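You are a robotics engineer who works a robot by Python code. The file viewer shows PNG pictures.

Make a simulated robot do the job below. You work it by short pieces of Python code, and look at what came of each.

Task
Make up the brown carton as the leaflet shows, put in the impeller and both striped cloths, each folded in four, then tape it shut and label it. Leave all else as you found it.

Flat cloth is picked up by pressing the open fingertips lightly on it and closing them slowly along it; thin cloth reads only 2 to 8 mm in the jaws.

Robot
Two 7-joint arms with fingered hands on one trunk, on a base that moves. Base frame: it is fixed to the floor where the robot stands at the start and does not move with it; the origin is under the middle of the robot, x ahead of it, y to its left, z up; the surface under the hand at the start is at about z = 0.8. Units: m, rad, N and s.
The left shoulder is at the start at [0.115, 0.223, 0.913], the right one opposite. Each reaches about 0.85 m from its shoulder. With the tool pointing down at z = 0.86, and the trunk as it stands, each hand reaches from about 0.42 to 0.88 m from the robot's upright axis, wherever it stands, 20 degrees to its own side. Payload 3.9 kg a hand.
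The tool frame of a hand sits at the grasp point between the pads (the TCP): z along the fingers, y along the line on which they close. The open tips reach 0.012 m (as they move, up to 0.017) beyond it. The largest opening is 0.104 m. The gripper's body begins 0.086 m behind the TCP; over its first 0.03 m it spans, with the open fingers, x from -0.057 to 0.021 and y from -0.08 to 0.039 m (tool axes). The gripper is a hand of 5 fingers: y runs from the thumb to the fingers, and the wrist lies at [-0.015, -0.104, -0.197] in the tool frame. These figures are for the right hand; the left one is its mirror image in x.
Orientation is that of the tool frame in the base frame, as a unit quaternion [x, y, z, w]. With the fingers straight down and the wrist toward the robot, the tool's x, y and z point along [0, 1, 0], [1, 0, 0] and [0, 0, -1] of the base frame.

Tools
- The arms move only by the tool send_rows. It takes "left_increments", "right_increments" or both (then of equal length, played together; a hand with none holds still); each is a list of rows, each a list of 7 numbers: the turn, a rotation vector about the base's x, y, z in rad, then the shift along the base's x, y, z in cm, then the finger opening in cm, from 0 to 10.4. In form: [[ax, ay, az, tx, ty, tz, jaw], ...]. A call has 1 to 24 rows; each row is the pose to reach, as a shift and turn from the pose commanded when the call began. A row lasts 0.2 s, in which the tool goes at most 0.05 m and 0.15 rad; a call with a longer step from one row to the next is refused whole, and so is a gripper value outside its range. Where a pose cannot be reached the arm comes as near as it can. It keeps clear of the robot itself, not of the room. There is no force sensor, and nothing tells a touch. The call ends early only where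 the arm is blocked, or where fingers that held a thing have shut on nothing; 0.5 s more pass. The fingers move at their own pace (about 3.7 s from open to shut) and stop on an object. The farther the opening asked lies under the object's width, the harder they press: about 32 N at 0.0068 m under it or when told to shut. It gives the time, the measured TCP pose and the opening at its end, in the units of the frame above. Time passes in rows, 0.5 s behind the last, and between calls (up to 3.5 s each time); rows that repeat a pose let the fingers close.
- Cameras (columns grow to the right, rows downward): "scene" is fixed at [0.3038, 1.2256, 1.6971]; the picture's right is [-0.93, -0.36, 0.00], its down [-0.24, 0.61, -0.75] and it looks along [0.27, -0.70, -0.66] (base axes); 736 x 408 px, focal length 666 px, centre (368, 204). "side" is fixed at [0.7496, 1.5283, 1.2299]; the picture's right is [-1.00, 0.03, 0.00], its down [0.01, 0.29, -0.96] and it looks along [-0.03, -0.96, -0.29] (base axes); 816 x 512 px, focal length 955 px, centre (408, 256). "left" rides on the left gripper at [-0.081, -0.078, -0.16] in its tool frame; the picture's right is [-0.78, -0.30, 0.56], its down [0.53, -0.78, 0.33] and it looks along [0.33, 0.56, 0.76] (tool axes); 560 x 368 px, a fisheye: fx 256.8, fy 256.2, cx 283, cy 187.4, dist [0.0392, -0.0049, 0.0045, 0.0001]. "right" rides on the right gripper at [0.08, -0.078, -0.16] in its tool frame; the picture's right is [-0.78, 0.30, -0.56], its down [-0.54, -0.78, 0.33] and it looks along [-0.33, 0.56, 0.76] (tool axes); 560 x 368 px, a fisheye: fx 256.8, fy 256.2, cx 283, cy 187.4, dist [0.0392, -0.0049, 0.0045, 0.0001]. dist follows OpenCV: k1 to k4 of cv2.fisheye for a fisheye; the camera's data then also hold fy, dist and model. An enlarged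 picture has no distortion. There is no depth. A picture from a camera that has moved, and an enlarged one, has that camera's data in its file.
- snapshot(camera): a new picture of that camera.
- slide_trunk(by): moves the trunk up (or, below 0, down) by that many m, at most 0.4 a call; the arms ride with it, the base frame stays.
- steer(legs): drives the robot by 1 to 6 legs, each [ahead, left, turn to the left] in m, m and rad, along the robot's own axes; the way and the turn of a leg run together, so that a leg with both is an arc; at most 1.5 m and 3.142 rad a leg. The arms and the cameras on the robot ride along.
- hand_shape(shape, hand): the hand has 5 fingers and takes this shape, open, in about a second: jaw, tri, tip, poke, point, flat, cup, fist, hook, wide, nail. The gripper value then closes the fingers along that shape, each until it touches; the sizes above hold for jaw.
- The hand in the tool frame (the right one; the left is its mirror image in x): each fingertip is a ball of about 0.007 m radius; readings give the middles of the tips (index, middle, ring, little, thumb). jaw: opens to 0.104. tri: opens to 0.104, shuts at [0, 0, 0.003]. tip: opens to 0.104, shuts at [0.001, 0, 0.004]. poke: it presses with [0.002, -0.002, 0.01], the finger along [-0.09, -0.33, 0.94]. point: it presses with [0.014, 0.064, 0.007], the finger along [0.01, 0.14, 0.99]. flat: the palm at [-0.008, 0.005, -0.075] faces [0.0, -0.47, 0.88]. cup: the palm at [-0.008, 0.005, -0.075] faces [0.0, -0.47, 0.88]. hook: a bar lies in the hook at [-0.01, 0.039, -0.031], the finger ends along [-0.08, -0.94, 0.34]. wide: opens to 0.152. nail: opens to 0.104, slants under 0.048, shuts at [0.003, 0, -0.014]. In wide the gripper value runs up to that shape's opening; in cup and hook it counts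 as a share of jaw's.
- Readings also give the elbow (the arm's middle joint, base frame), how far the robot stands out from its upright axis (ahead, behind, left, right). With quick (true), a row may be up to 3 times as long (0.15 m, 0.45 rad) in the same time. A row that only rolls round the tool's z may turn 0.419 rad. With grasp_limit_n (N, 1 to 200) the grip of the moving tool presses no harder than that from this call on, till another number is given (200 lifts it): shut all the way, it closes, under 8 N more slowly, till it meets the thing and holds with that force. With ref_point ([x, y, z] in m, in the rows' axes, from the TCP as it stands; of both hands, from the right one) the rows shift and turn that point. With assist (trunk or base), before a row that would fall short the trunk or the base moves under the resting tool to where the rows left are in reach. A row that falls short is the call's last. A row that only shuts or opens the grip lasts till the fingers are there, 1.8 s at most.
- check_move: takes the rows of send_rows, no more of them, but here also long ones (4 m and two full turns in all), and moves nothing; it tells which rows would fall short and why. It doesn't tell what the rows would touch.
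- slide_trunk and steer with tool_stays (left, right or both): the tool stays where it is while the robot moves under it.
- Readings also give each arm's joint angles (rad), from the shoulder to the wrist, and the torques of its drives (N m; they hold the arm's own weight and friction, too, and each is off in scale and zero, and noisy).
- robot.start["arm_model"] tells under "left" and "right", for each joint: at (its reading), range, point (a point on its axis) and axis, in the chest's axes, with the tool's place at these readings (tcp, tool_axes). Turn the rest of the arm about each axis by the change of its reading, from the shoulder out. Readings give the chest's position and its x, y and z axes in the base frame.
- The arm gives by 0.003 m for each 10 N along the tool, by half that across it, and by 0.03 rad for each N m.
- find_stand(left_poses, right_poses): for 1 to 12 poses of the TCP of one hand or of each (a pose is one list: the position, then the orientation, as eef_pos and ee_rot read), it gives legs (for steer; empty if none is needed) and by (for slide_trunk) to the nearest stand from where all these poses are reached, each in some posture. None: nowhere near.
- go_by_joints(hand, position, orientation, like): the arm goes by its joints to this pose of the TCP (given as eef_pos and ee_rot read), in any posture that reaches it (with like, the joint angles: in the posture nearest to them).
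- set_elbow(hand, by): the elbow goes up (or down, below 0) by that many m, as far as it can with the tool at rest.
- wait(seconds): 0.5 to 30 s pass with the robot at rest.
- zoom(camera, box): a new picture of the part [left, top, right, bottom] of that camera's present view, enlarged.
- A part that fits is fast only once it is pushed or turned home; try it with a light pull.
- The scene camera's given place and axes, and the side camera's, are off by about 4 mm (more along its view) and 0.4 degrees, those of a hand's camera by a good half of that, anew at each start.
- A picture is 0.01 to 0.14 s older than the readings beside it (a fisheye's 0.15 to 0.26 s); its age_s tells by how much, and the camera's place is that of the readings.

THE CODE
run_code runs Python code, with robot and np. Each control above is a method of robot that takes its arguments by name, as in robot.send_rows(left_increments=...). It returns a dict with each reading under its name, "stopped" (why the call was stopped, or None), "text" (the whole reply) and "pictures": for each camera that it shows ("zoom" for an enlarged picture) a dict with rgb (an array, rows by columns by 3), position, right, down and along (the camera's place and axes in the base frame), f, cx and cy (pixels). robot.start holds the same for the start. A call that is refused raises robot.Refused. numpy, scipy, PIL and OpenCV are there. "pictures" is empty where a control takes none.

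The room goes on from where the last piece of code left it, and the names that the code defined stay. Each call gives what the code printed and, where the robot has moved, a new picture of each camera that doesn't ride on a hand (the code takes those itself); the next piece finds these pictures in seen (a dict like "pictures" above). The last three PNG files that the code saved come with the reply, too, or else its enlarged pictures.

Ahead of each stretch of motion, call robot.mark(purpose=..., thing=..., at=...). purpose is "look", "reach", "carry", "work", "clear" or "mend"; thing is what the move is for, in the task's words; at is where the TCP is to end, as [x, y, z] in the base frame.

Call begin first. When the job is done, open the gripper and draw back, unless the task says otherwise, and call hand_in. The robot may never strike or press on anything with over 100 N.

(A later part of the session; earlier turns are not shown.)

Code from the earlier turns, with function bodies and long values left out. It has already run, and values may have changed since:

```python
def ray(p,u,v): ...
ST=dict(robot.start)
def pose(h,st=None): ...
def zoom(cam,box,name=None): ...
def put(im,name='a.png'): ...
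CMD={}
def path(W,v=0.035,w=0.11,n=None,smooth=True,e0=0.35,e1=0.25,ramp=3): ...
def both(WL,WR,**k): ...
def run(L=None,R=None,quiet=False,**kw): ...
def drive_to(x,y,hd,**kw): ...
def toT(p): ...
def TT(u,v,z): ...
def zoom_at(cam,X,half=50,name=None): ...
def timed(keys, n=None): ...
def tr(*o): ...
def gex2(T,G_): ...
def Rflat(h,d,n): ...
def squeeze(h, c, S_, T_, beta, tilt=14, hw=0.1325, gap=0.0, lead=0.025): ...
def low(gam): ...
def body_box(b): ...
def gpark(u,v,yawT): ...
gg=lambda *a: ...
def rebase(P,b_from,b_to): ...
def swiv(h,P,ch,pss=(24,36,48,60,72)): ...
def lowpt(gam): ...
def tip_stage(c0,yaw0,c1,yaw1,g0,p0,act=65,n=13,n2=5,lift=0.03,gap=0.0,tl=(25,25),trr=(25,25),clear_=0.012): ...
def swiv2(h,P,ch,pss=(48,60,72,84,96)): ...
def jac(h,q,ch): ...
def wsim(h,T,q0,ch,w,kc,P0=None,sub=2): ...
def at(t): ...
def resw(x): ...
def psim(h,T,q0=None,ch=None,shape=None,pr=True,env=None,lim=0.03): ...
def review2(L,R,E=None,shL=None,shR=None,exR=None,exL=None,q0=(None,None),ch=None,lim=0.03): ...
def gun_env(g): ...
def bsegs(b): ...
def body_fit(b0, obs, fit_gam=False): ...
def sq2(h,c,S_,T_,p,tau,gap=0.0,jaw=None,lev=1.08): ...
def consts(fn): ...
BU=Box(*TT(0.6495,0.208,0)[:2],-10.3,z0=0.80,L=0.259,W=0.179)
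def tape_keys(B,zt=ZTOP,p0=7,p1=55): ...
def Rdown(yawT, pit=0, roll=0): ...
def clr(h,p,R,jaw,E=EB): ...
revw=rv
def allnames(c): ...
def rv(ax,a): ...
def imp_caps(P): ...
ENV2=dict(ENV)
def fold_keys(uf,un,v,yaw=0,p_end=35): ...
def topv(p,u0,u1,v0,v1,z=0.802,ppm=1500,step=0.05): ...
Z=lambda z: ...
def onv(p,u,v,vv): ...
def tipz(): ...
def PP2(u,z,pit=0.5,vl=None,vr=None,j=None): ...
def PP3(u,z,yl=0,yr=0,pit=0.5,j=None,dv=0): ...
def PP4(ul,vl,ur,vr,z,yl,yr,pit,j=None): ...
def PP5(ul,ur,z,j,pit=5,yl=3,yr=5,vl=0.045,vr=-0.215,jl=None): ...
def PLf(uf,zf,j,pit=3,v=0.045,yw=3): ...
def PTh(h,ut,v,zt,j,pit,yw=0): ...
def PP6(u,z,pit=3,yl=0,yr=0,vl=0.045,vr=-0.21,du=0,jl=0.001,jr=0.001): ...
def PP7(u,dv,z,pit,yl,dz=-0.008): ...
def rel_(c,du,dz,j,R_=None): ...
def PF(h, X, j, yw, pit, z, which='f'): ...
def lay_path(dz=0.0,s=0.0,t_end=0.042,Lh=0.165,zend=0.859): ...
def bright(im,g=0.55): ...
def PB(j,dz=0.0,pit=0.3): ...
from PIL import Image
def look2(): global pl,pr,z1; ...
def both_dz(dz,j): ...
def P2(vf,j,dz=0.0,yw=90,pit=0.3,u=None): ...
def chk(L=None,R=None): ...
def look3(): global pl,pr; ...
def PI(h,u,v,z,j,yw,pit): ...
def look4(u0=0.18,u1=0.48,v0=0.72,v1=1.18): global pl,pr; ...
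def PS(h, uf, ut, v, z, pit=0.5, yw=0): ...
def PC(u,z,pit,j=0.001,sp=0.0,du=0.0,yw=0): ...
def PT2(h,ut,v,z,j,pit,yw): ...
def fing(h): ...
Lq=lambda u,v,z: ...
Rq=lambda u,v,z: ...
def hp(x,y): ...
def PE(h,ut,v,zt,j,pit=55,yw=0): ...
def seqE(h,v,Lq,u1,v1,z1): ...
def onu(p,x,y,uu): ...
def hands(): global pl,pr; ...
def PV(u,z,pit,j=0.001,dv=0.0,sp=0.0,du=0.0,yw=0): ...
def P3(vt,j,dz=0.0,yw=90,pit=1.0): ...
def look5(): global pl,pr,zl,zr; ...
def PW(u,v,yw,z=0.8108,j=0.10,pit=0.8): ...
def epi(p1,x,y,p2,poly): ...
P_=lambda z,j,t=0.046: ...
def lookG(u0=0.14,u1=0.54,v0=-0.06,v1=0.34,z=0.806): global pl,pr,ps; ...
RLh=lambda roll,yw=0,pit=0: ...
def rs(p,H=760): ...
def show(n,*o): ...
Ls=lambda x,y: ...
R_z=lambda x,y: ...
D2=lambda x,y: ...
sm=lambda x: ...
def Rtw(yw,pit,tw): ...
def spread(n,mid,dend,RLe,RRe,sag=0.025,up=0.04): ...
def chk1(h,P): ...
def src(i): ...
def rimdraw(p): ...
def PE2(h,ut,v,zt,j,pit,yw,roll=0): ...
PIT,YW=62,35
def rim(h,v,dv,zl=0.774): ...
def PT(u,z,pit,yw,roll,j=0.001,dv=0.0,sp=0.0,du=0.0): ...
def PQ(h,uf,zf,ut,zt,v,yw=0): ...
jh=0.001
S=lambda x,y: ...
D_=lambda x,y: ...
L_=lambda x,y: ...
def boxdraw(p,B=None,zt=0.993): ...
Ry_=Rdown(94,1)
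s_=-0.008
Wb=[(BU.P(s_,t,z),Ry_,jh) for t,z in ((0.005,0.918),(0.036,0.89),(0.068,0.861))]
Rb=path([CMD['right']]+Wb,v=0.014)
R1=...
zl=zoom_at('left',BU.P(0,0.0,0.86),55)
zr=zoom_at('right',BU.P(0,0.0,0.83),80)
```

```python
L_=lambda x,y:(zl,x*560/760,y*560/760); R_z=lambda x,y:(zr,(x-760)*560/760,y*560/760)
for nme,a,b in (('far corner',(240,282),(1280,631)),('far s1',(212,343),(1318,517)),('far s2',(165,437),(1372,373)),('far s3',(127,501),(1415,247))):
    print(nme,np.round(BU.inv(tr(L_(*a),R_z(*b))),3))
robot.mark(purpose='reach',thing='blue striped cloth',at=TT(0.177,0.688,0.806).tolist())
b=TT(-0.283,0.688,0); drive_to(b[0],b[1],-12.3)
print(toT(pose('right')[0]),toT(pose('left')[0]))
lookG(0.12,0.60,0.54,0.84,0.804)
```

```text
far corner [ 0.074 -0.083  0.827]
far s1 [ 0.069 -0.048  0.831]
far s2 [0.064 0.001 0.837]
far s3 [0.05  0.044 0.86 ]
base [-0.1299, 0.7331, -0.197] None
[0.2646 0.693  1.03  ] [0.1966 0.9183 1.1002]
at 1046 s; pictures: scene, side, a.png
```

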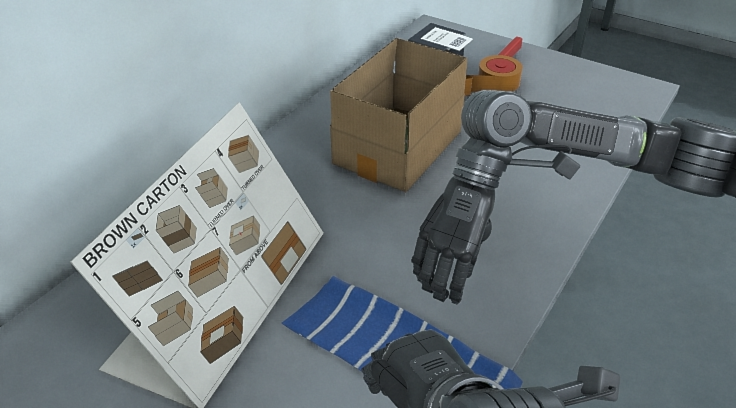

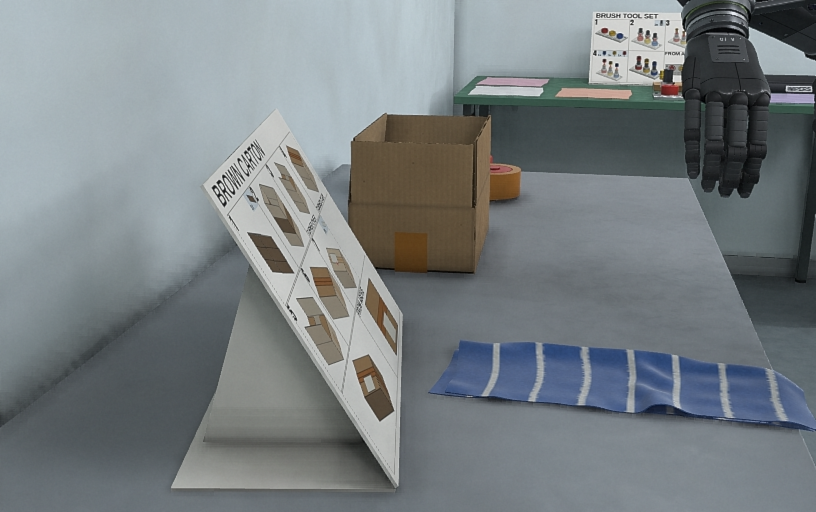

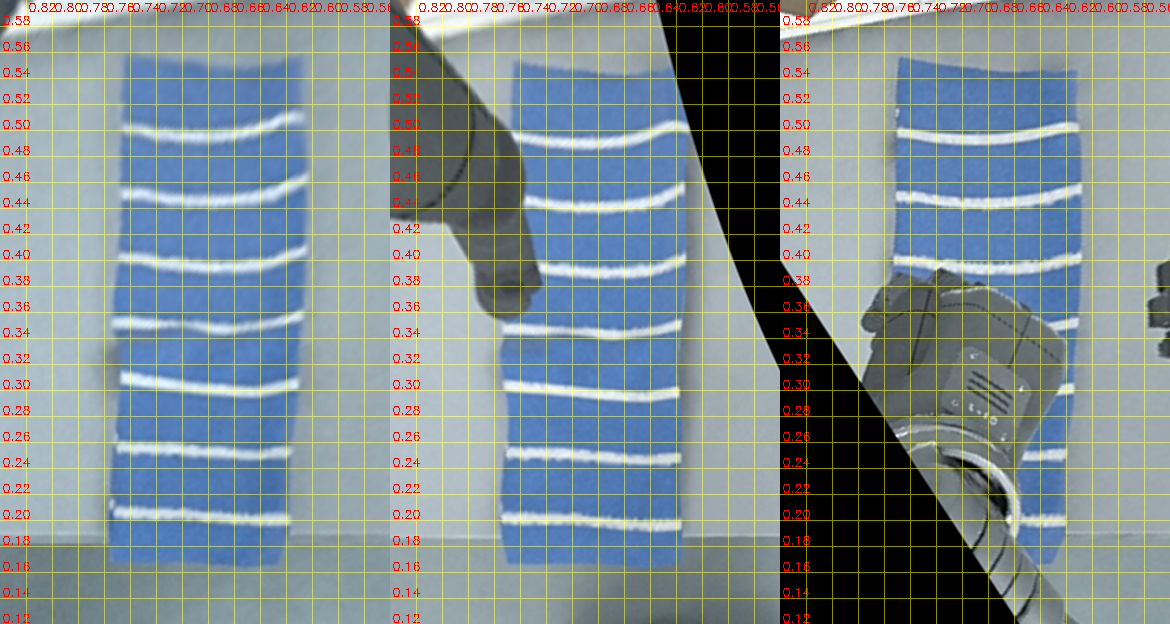

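```python
vl,vr=0.732,0.640
R1=timed([(0,CMD['right']),(8,(TT(0.21,0.60,0.95),Rdown(65,24),0.038)),(15,PE2('right',0.145,vr-0.04,0.83,0.04,52,40)),(19,PE2('right',0.138,vr-0.015,0.785,0.04,PIT,YW))])
L1=timed([(0,CMD['left']),(8,(TT(0.19,0.86,0.96),Rdown(-35,32),0.038)),(15,PE2('left',0.145,vl+0.04,0.83,0.04,54,35)),(19,PE2('left',0.138,vl+0.015,0.785,0.04,PIT,YW))])
_=revw(L1,R1,ENV2); chk(L1,R1); print(ST['right_joint angles'],ST['left_joint angles'])
```

```text
left n 19 ikerr 0.0000 margin 0.37 (J4 row 6) elbow z min 0.880 q [-0.1   0.33 -0.47  1.67 -0.19  0.35  0.42] {}
right n 19 ikerr 0.0000 margin 0.54 (J4 row 11) elbow z min 0.913 q [ 0.04  0.58 -0.79  1.69  0.77  0.46 -0.33] {}
 arms 0.067 row 18 chest 0.162 steps [0.025, 0.06] [0.023, 0.11]
  near: table:L 0.032@18, table:R 0.032@18
every row is in reach
left fingertips at the last pose, as now bent (base frame): [[0.307, 0.677, 0.83], [0.32, 0.688, 0.831], [0.331, 0.702, 0.832], [0.333, 0.719, 0.839], [0.296, 0.699, 0.787]]
right fingertips at the last pose, as now bent (base frame): [[0.29, 0.596, 0.83], [0.297, 0.581, 0.831], [0.3, 0.564, 0.833], [0.297, 0.546, 0.84], [0.27, 0.581, 0.787]]
[1.417, 0.265, -1.084, 1.084, 1.712, -1.442, -0.881] [1.25, 1.105, -0.876, 2.007, 1.386, -1.141, 0.243]
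at 1046 s; pictures: scene, side
```

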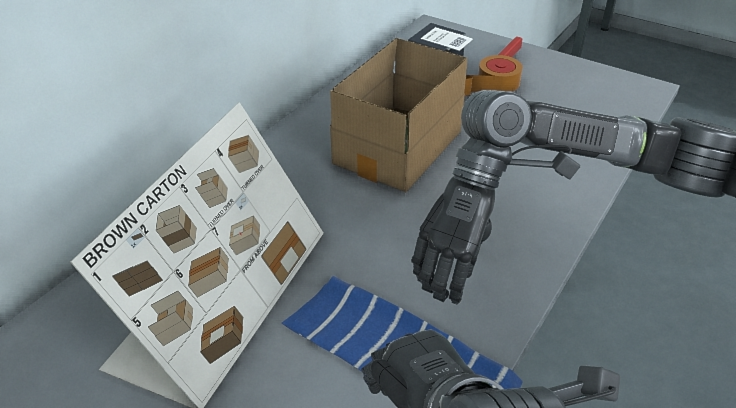

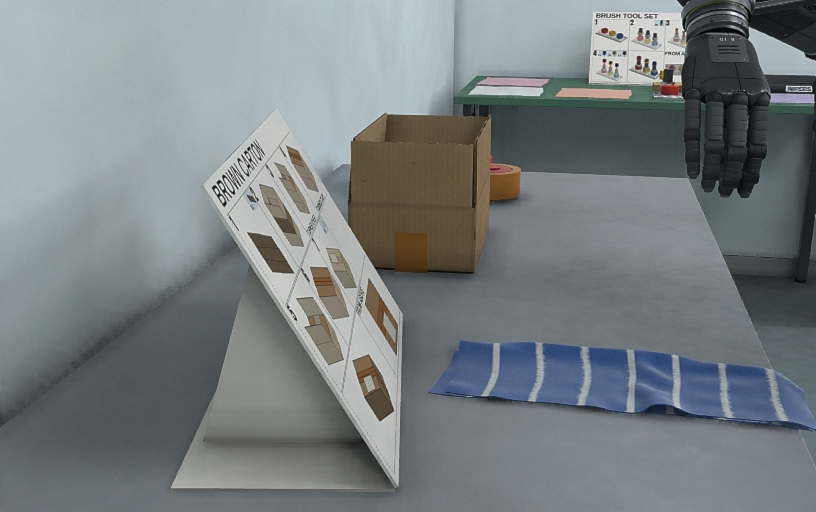

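```python
try: run(L1,R1); tipz()
except RuntimeError as e: print('stop',e)
hands()
zd=zoom('side',[730,340,816,460]); put(bright(zd['rgb'],0.7),'z1.png')
zl=zoom_at('left',TT(0.17,0.72,0.8),55); zr=zoom_at('right',TT(0.17,0.65,0.8),55)
Image.fromarray(np.hstack([rs(zl),rs(zr)])).save('z2.png')
```

```text
left p [0.3014 0.6922 0.8106] err mm [ 0.2 -0.4 -0. ] deg [ 0.1 -0.1 -0.1] w 0.0392 q [-0.103, 0.328, -0.471, 1.665, -0.194, 0.356, 0.422]
right p [0.2786 0.5842 0.8108] err mm [ 0.8 -1.2  0.2] deg [-0.  -0.2  0.3] w 0.0376 q [0.049, 0.585, -0.794, 1.681, 0.764, 0.471, -0.325]
left z idx/mid/ring/thumb [0.8324 0.8324 0.8332 0.7851] u [0.1566 0.1669 0.1739 0.139 ] v [0.7259 0.7409 0.755  0.747 ] w 0.0392
right z idx/mid/ring/thumb [0.8312 0.8319 0.8358 0.7844] u [0.1571 0.1668 0.1749 0.1388] v [0.6442 0.6302 0.6147 0.6244] w 0.0376
at 1051 s; pictures: scene, side, h.png, z1.png, z2.png
```

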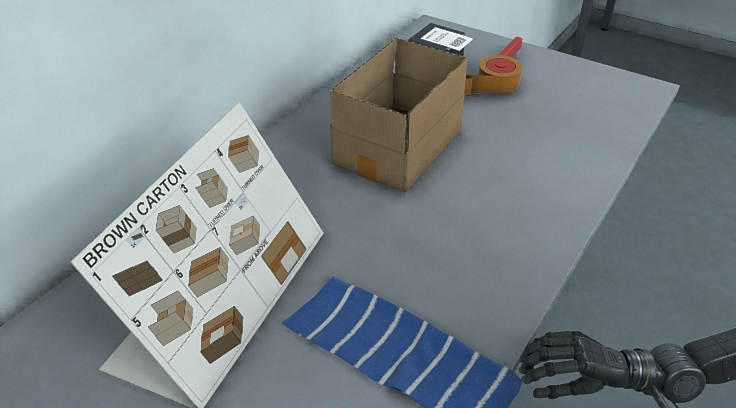

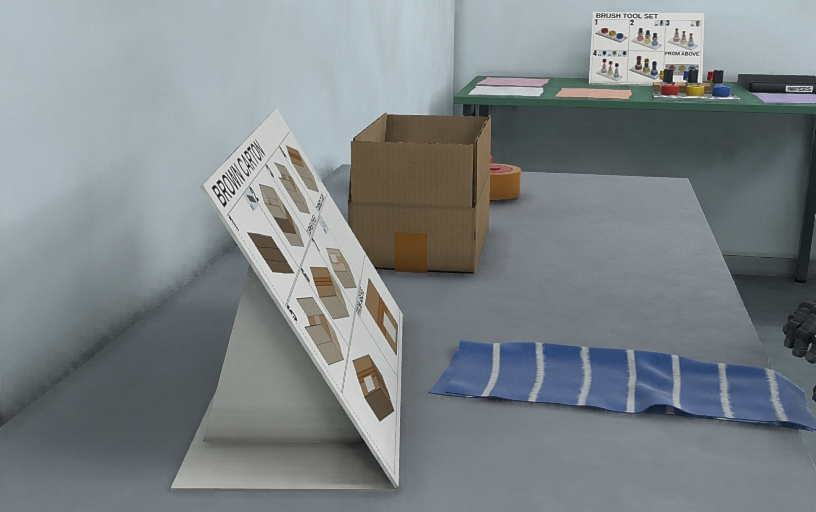

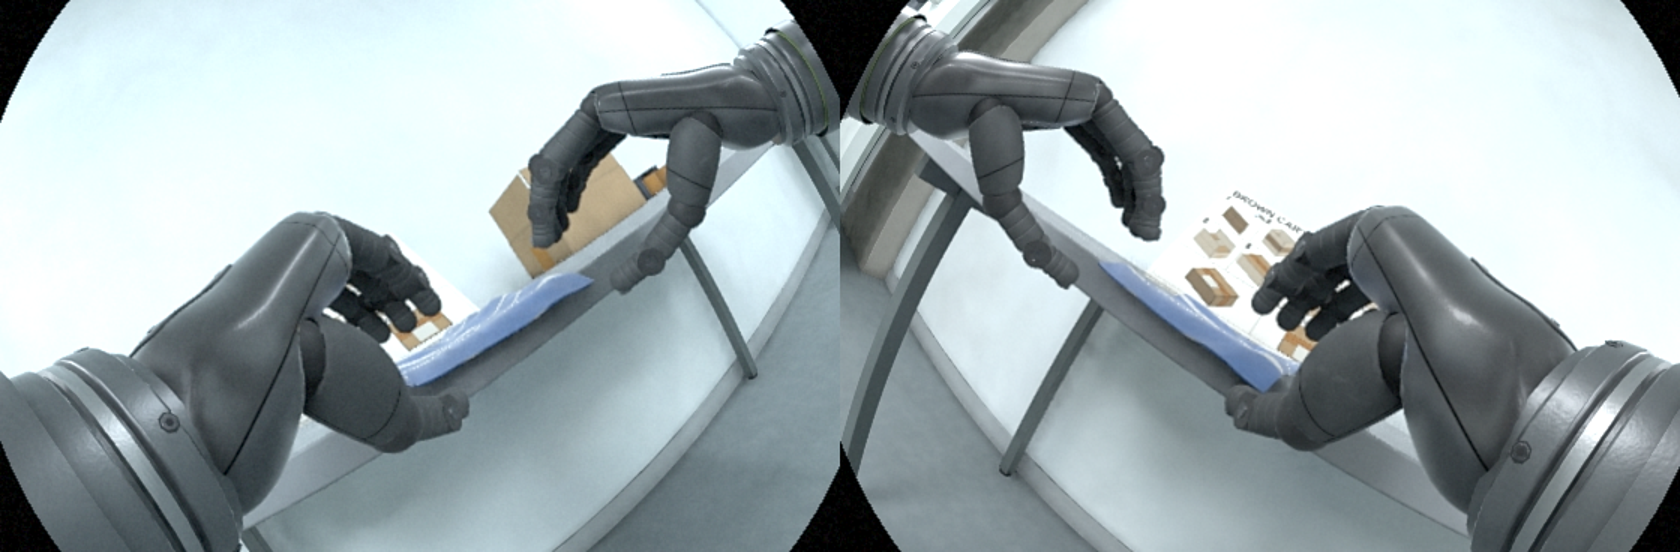

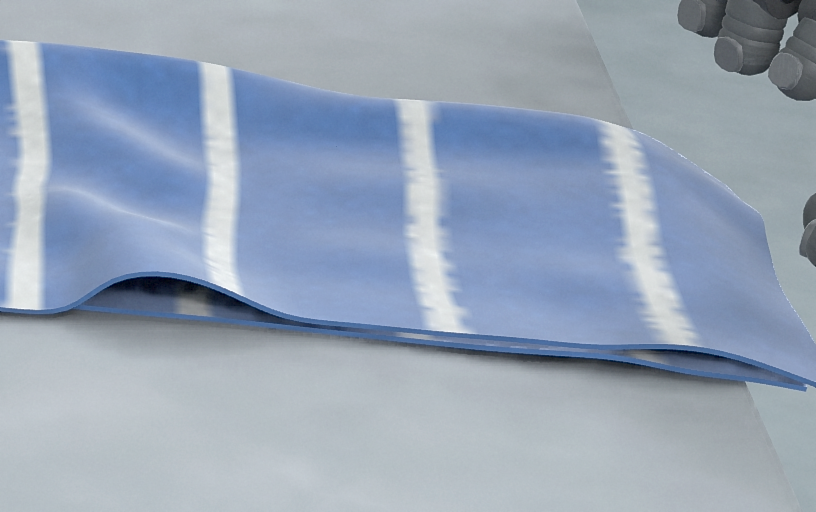

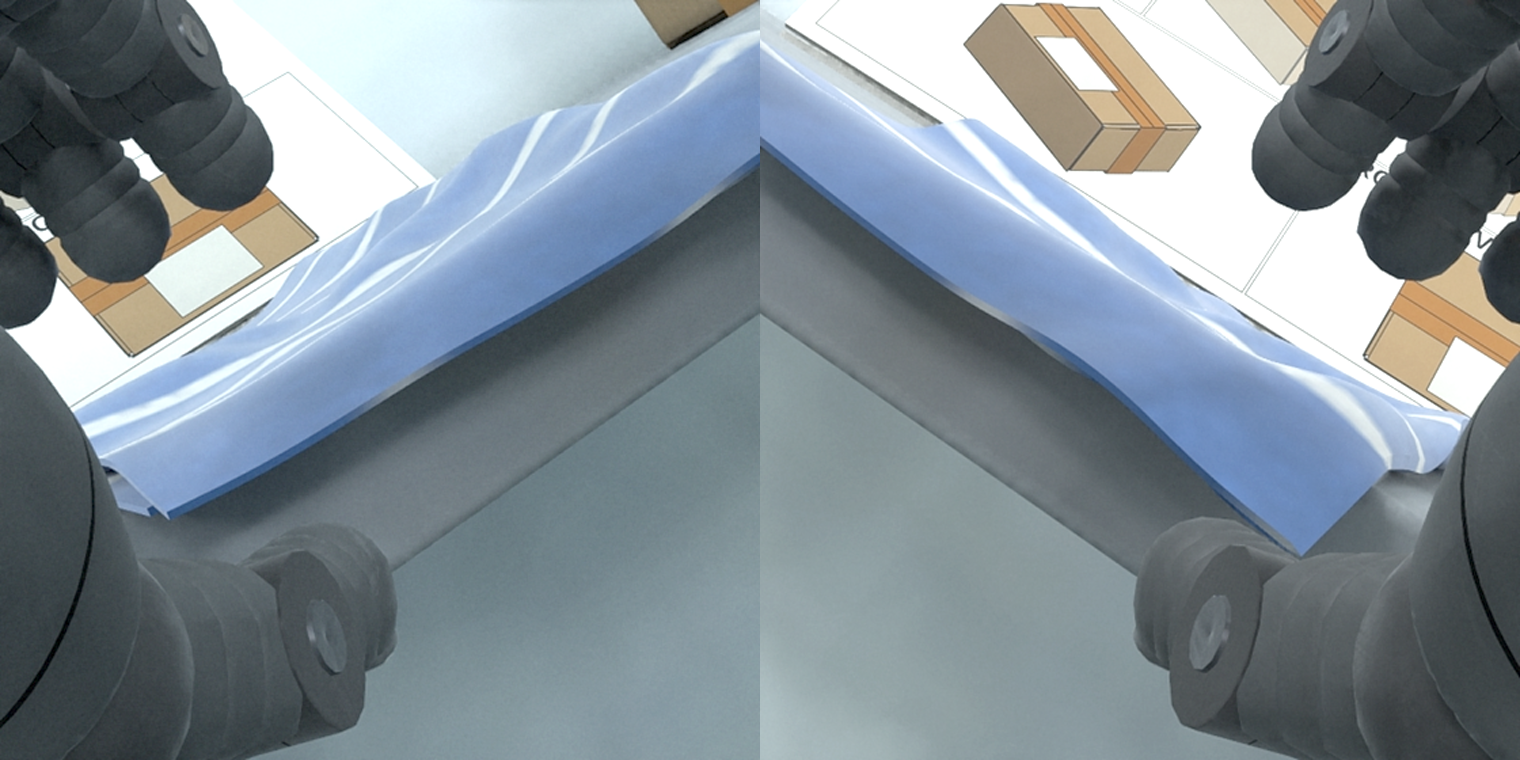

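```python
zr2=zoom('right',[160,160,215,215]); zl2=zoom('left',[355,160,410,215])
Image.fromarray(np.hstack([rs(zl2),rs(zr2)])).save('z2.png')
```

```text
at 1051 s; pictures: z2.png
```

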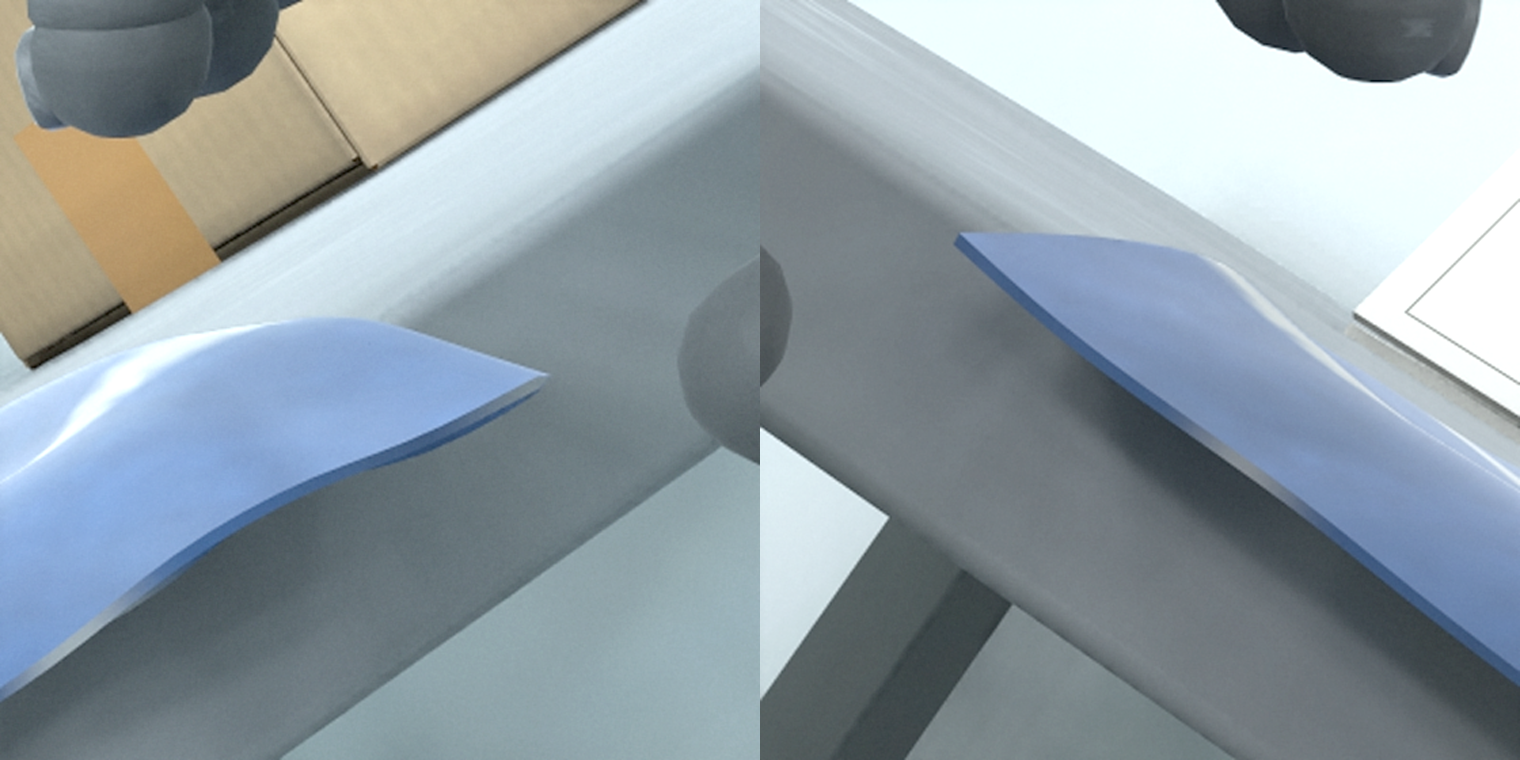

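```python
A_=lambda p,x,y:(p,(x%760)*560/760,y*560/760)
_=show('open top',A_(zl,168,518),A_(zr2,957,243)); _=show('spine',A_(zr,1303,555),A_(zl2,547,378))
_=show('open bottom',A_(zl,152,517),(zd,805,389))
_=show('open bottom v',(zd,805,389),A_(zl,152,517)); print(onv(zd,805,389,0.757),onv(zd,745,382,0.757))
# lower edge of the table's rim from both cameras
for p,x,y in ((zl,600,425),(zr,1000,488)):
    o,d=ray(*A_(p,x,y)); t=(0.773-o[2])/d[2]; print(np.round(toT(o+t*d),4))
```

```text
open top [0.1652 0.7537 0.7983] [np.float64(1.4), np.float64(2.0)]
spine [0.166  0.6201 0.7902] [np.float64(0.6), np.float64(0.8)]
open bottom [0.1763 0.7544 0.798 ] [np.float64(2.2), np.float64(1.8)]
open bottom v [0.1763 0.7544 0.798 ] [np.float64(1.8), np.float64(2.2)]
[0.1769 0.757  0.7988] [0.1898 0.757  0.7993]
[0.189  0.6904 0.773 ]
[0.1839 0.6626 0.773 ]
at 1051 s; pictures: none, as the robot has not moved
```

```python
R1=rim('right',vr+0.003,-0.018,0.774); Lr=rim('left',vl,0.015,0.777)
R1+=[PE2('right',u,vr+0.003,0.797,0.001,PIT,YW) for u in (0.173,0.170,0.1685)]
L1=Lr[:4]+[Lr[3]]*7+Lr[4:6]+Lr[6:]
R1+=[R1[-1]]*(len(L1)-len(R1)); print(len(L1),len(R1))
try: run(L1,R1); tipz()
except RuntimeError as e: print('stop',e)
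zd=zoom('side',[730,340,816,460]); put(bright(zd['rgb'],0.7),'z1.png')
zl=zoom_at('left',TT(0.175,0.725,0.8),50); zr=zoom_at('right',TT(0.17,0.65,0.8),50)
Image.fromarray(np.hstack([rs(zl),rs(zr)])).save('z2.png')
```

```text
17 17
left p [0.3289 0.6759 0.8073] err mm [ 0.6 -0.9  1.4] deg [ 0.2 -0.2 -0. ] w 0.0012 q [-0.007, 0.293, -0.496, 1.567, -0.19, 0.36, 0.433]
right p [0.3033 0.592  0.8075] err mm [ 0.4 -0.9  1.6] deg [-0.  -0.5  0.2] w 0.0 q [0.115, 0.531, -0.813, 1.604, 0.744, 0.463, -0.297]
left z idx/mid/ring/thumb [0.8125 0.8094 0.8087 0.7953] u [0.1797 0.1887 0.1947 0.1754] v [0.7221 0.7359 0.7531 0.7317] w 0.0012
right z idx/mid/ring/thumb [0.8074 0.809  0.8079 0.7943] u [0.1694 0.1814 0.1871 0.1687] v [0.6508 0.6381 0.6209 0.6417] w 0.0
at 1056 s; pictures: scene, side, z1.png, z2.png
```

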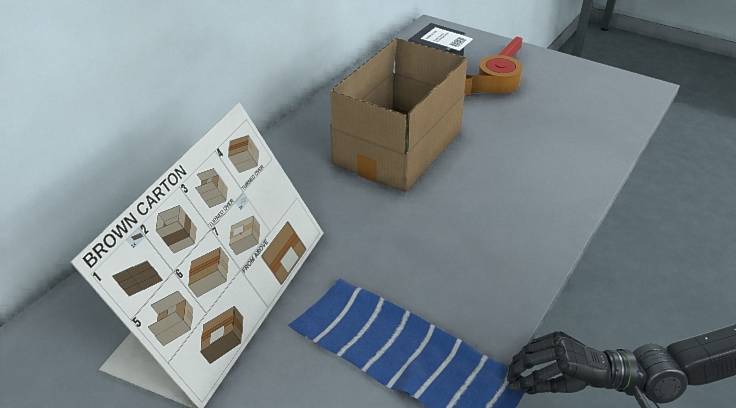

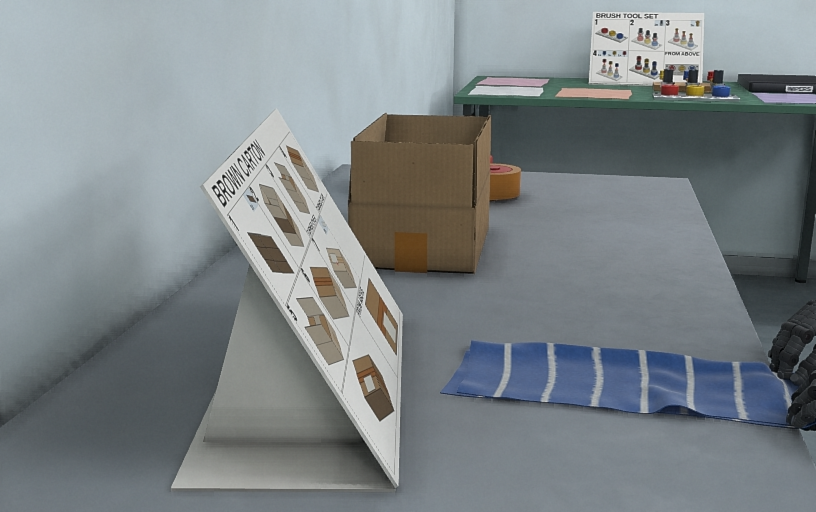

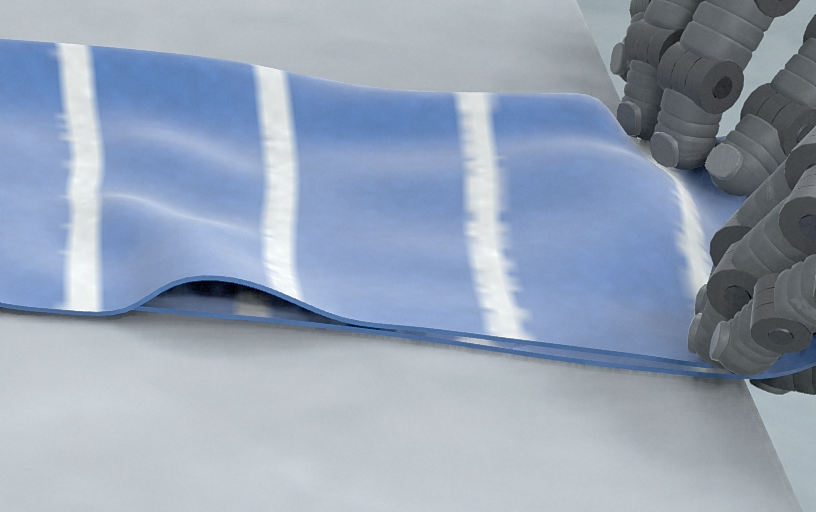

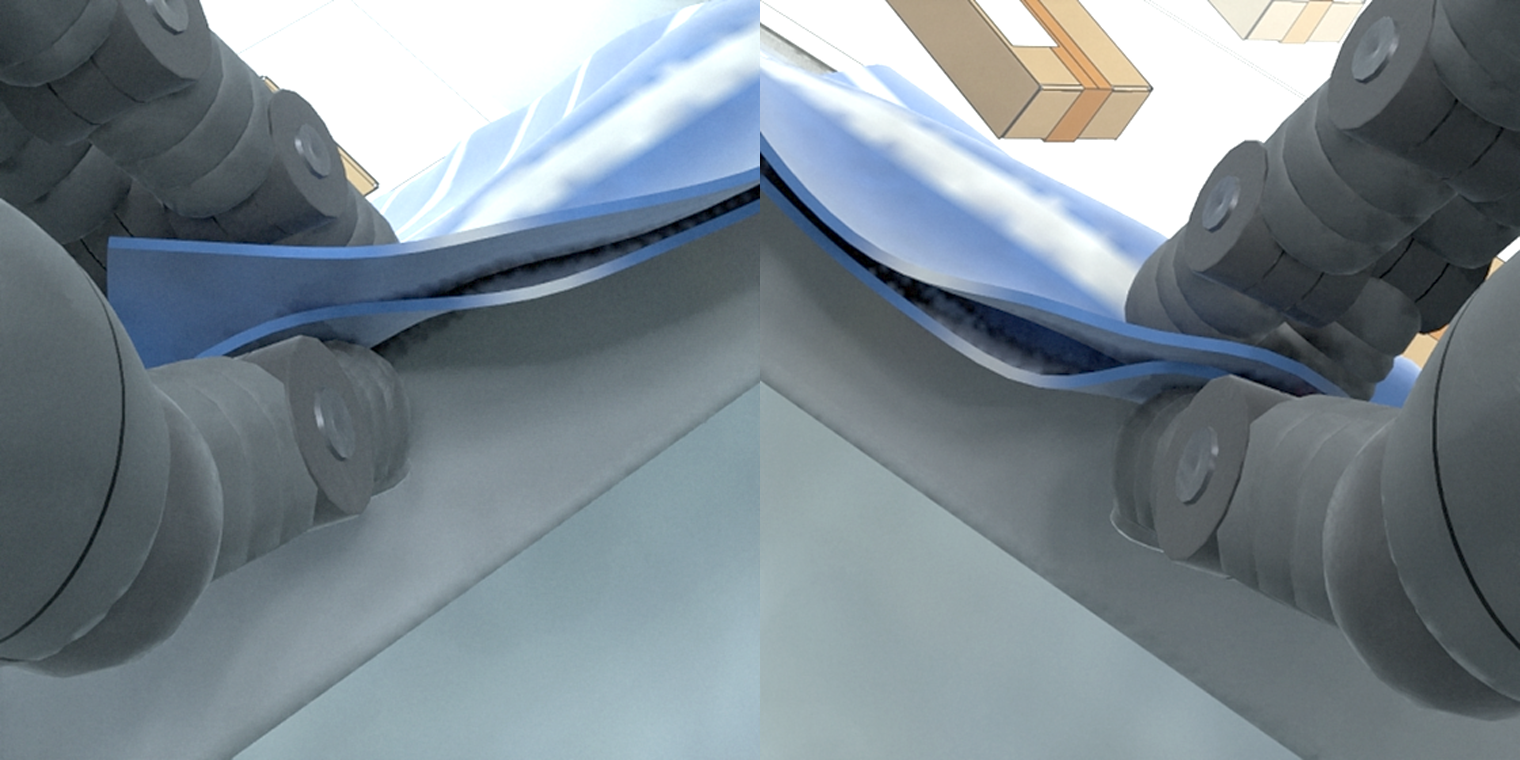

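```python
aL,aR=toT(CMD['left'][0]),toT(CMD['right'][0]); print(aL,aR)
vL_,vR_=aL[1],aR[1]
def PT(u,z,pit,yw,roll,j=0.001,dv=0.0,sp=0.0,du=0.0,dz=0.0): return (TT(u,vL_+dv+sp,z),Rdown(-yw,pit,-roll),j),(TT(u+du,vR_+dv-sp,z+dz),Rdown(yw,pit,roll),j)
K1=[PT(0.173,0.822,62,35,0,du=-0.006,dz=0.002),PT(0.18,0.87,56,30,6,du=-0.004,dz=0.005),PT(0.205,0.98,42,20,18,du=-0.001,dz=0.006),PT(0.23,1.09,28,13,27,dz=0.006),PT(0.24,1.19,18,10,30,dz=0.006)]
La,Ra=both([k[0] for k in K1],[k[1] for k in K1],n=24)
_=revw(La,Ra,ENV2); print(chk1('right',Ra),chk1('left',La))
robot.mark(purpose='work',thing='blue striped cloth',at=TT(0.24,0.688,1.19).tolist())
try: run(La,Ra)
except RuntimeError as e: print('stop',e)
hands()
```

```text
[0.1766 0.7312 0.8059] [0.1696 0.6438 0.8059]
left n 24 ikerr 0.0000 margin 0.40 (J4 row 12) elbow z min 0.879 q [ 1.19  0.45 -0.61  1.88  0.93 -1.39  0.91] {'table': (0.009, 0)}
right n 24 ikerr 0.0000 margin 0.22 (J6 row 23) elbow z min 0.870 q [ 1.02  0.03 -0.14  1.91  0.58 -1.79  0.54] {'table': (0.012, 0)}
 arms 0.055 row 4 chest 0.161 steps [0.018, 0.046] [0.019, 0.046]
  near: table:L 0.009@0, table:R 0.012@0
every row is in reach every row is in reach
left p [0.3909 0.6629 1.1902] err mm [ 0.6 -0.4  0.2] deg [ 0.3 -0.1  0.1] w 0.0 q [1.211, 0.454, -0.618, 1.899, 0.93, -1.407, 0.93]
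right p [0.3725 0.5771 1.1964] err mm [ 0.9 -0.8  0.4] deg [-0.1 -0.2 -0.1] w 0.0 q [1.065, 0.222, -0.291, 1.925, 0.745, -1.67, 0.717]
at 1063 s; pictures: scene, side, h.png
```

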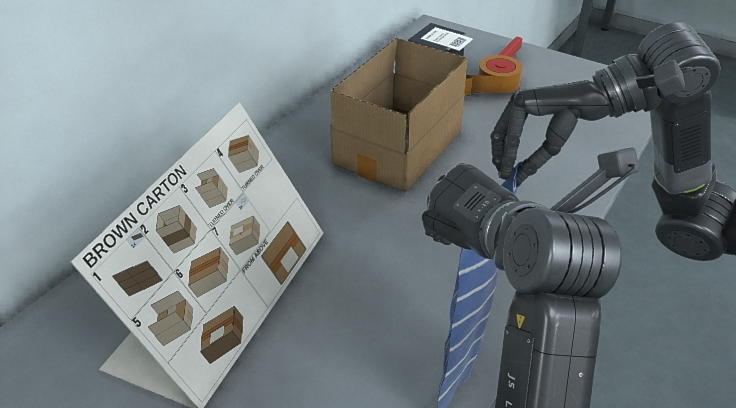

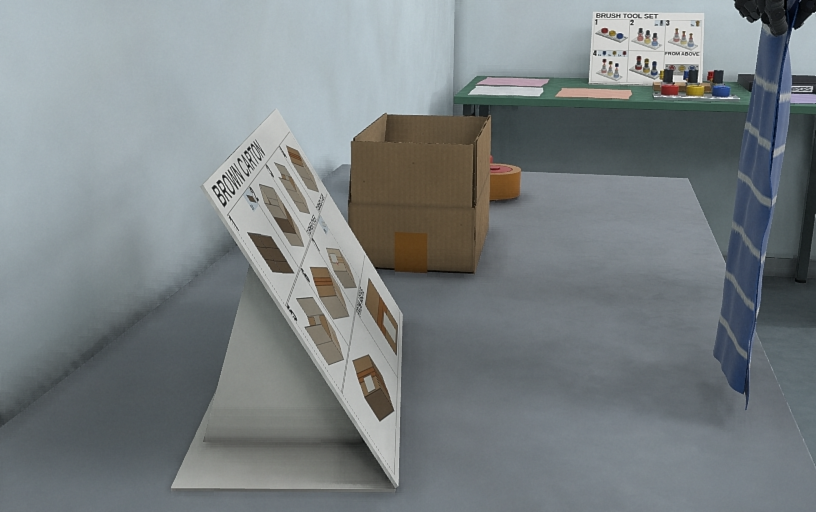

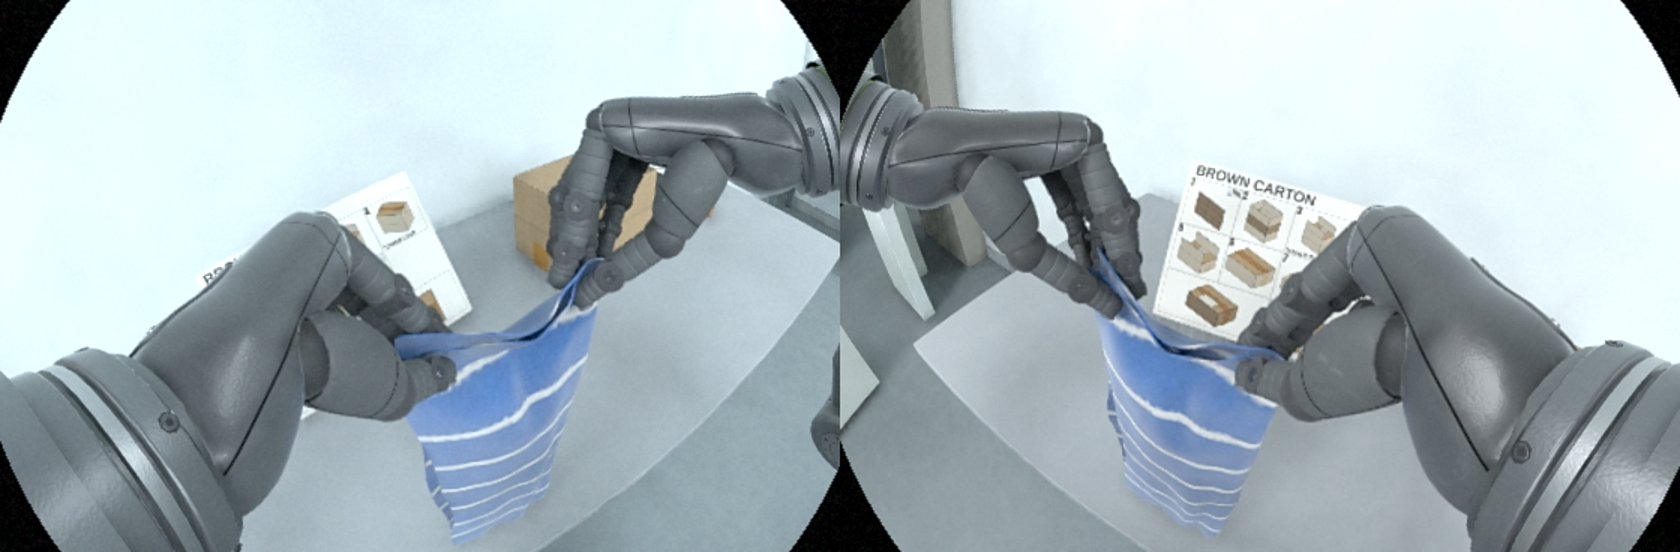

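```python
zd=zoom('side',[690,320,780,425]); zl=zoom('left',[270,280,390,368]); zr=zoom('right',[170,275,290,368])
Image.fromarray(np.hstack([rs(zd,600)[:,200:750],rs(zl,600),rs(zr,600)])).save('z1.png')
```

```text
at 1063 s; pictures: z1.png
```

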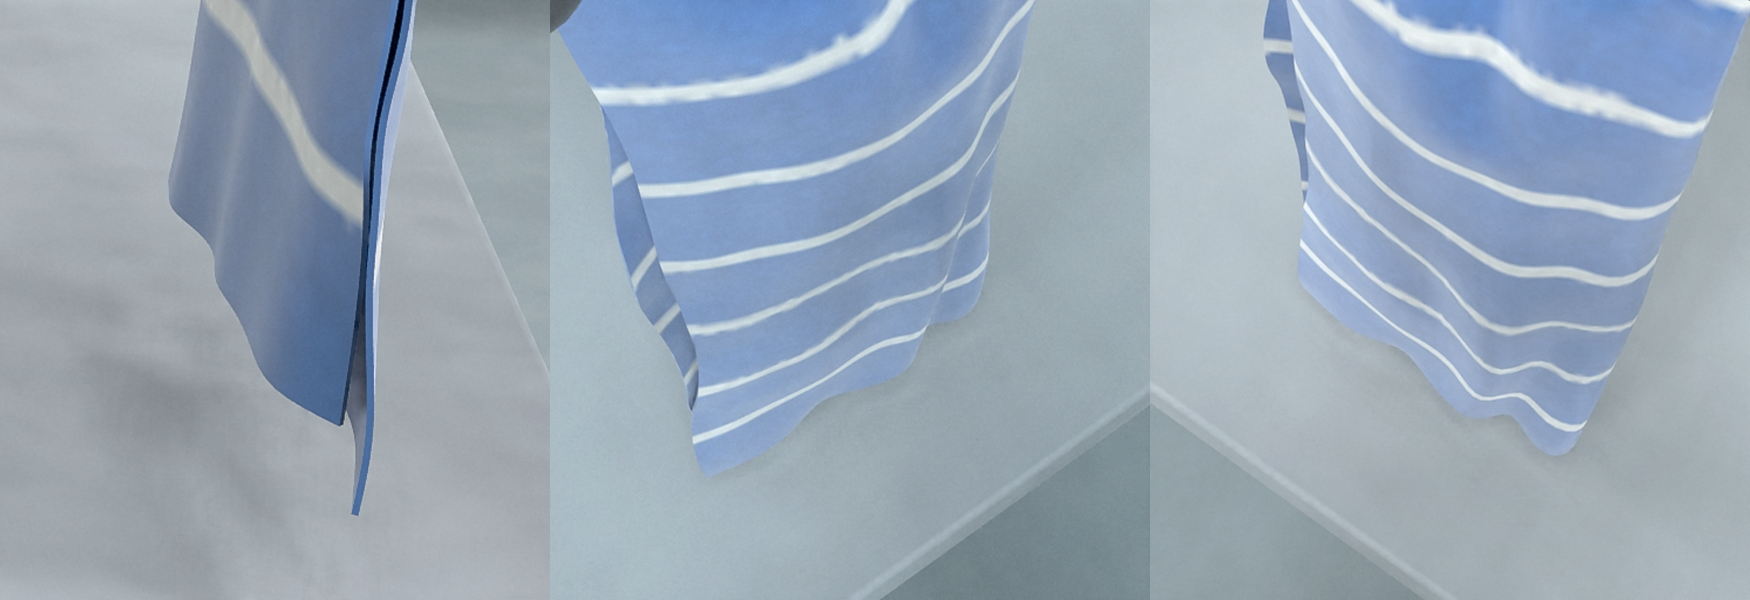

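```python
X=show('corner',(zd,(355+200)*512/600,515*512/600),(zl,(708-550)*560/600,477*560/600))
X2=show('spine',(zd,(171+200)*512/600,205*512/600),(zl,(972-550)*560/600,318*560/600),(zr,(1565-1150)*560/600,455*560/600))
zt0=1.19-(X[2]-0.803); print(zt0)
K2=[PT(0.243,zt0+0.008,17,10,30,dz=0.006),PT(0.262,zt0-0.008,15,10,30,dz=0.006),PT(0.325,zt0-0.056,13,10,30,dz=0.006),PT(0.397,zt0-0.118,10,10,30,dz=0.006),PT(0.468,zt0-0.182,8,10,30,dz=0.006)]
L1,R1=both([k[0] for k in K2],[k[1] for k in K2],n=24)
_=revw(L1,R1,ENV2); print(chk1('right',R1),chk1('left',L1))
```

```text
corner [0.2434 0.767  0.8201] [np.float64(2.7), np.float64(1.5)]
spine [0.2479 0.6355 0.8165] [np.float64(50.5), np.float64(19.9), np.float64(9.6)]
1.1728600010444725
left n 24 ikerr 0.0081 margin -0.13 (J4 row 22) elbow z min 1.080 q [ 1.48 -0.08 -0.62  0.06  1.28 -0.8  -0.23] {}
right n 24 ikerr 0.0000 margin 0.33 (J4 row 23) elbow z min 1.040 q [ 1.35  0.01 -0.36  0.36  0.92 -0.91 -0.07] {}
 arms 0.056 row 23 chest 0.244 steps [0.014, 0.016] [0.014, 0.016]
  near: 
every row is in reach left hand would fall short: row 24 (row 24: the arm is stretched; short by 0.004 m and 0.0 rad; the last pose is in reach with the trunk moved by -0.05 m; with assist the robot looks for a place from which the rows are in reach)
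at 1063 s; pictures: scene, side
```

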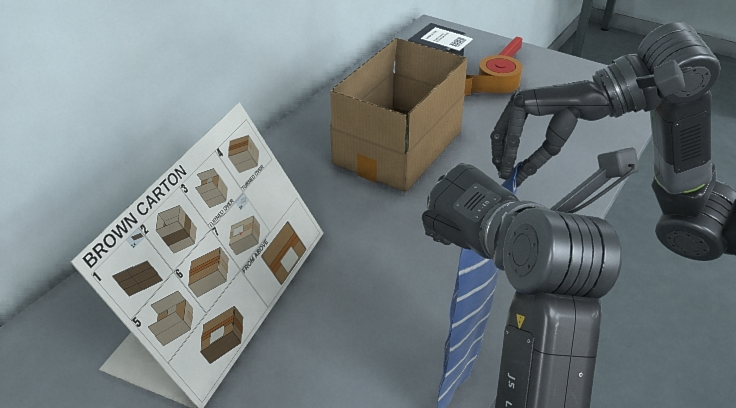

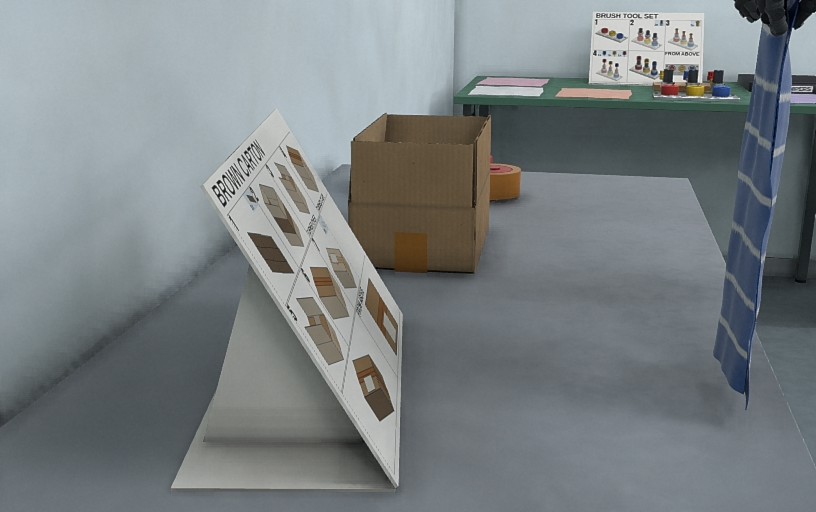

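```python
K2=[PT(0.241,zt0+0.008,17,10,30,dz=0.006),PT(0.258,zt0-0.008,16,10,30,dz=0.006),PT(0.32,zt0-0.057,15,10,30,dz=0.006),PT(0.393,zt0-0.122,15,10,30,dz=0.006),PT(0.465,0.984,15,10,30,dz=0.006)]
L1,R1=both([k[0] for k in K2],[k[1] for k in K2],n=24)
c1,c2=chk1('right',R1),chk1('left',L1); print(c1,c2)
if 'every' in c1 and 'every' in c2:
    robot.mark(purpose='work',thing='blue striped cloth',at=TT(0.465,0.688,0.984).tolist())
    try: run(L1,R1)
    except RuntimeError as e: print('stop',e)
    lookG(0.20,0.50,0.55,0.85,0.804)
    z1=zoom('side',[530,280,800,450]); put(bright(z1['rgb'],0.7),'z1.png')
```

```text
every row is in reach every row is in reach
left p [0.6106 0.6143 0.9838] err mm [ 0.5 -1.1 -0.2] deg [-0.2  0.2 -0.1] w 0.0 q [1.248, 0.07, -0.635, 0.574, 1.14, -0.761, -0.01]
right p [0.5923 0.5293 0.99  ] err mm [ 0.8 -0.6  0. ] deg [-0.1 -0.2 -0. ] w 0.0 q [1.176, 0.091, -0.438, 0.696, 0.942, -0.85, 0.019]
at 1068 s; pictures: scene, side, a.png, z1.png
```

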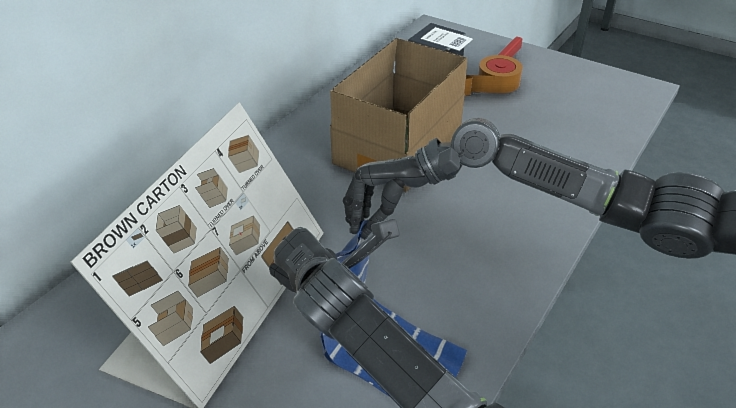

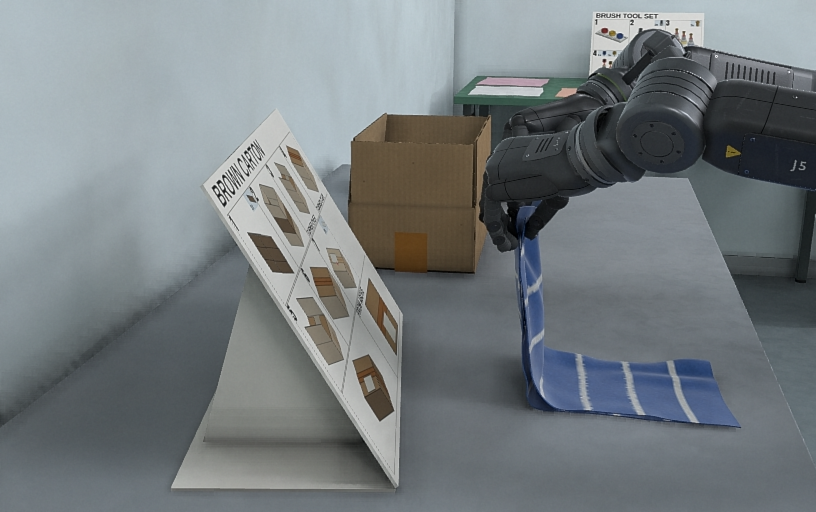

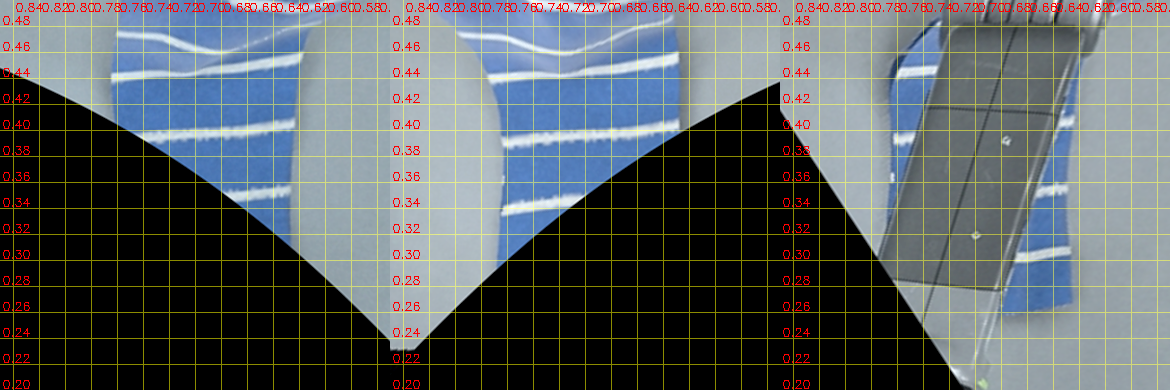

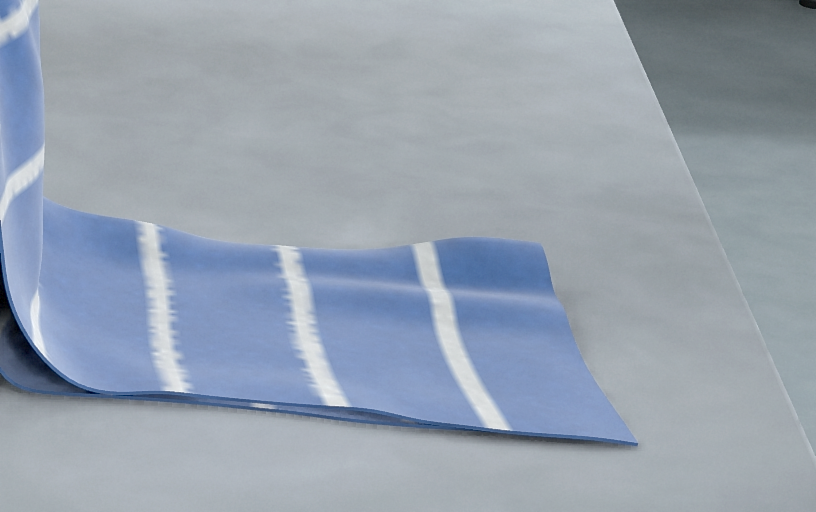

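```python
K3=[PT(0.44,0.98,14,10,30,dv=0.003,dz=0.006),PT(0.386,0.938,19,14,26,dv=0.007,dz=0.005,du=-0.002),PT(0.337,0.897,27,20,18,dv=0.009,dz=0.004,du=-0.004),PT(0.303,0.858,36,27,9,dv=0.009,dz=0.002,du=-0.005)]
L1,R1=both([k[0] for k in K3],[k[1] for k in K3],n=18)
c1,c2=chk1('right',R1),chk1('left',L1); print(c1,c2)
if 'every' in c1 and 'every' in c2:
    robot.mark(purpose='work',thing='blue striped cloth',at=TT(0.303,0.697,0.858).tolist())
    try: run(L1,R1)
    except RuntimeError as e: print('stop',e)
    lookG(0.20,0.50,0.55,0.85,0.804); hands()
    z1=zoom('side',[520,310,770,450]); put(bright(z1['rgb'],0.7),'z1.png')
```

```text
every row is in reach every row is in reach
left p [0.4536 0.6587 0.8582] err mm [-0.1  0.   0.2] deg [-0.   0.2 -0. ] w 0.0 q [0.557, 0.433, -0.749, 1.538, 0.579, -0.391, 0.218]
right p [0.4307 0.5739 0.86  ] err mm [ 0.5 -0.4  0. ] deg [-0.1  0.2  0.2] w 0.0 q [0.44, 0.337, -0.559, 1.588, 0.588, -0.489, 0.04]
at 1073 s; pictures: scene, side, a.png, h.png, z1.png
```

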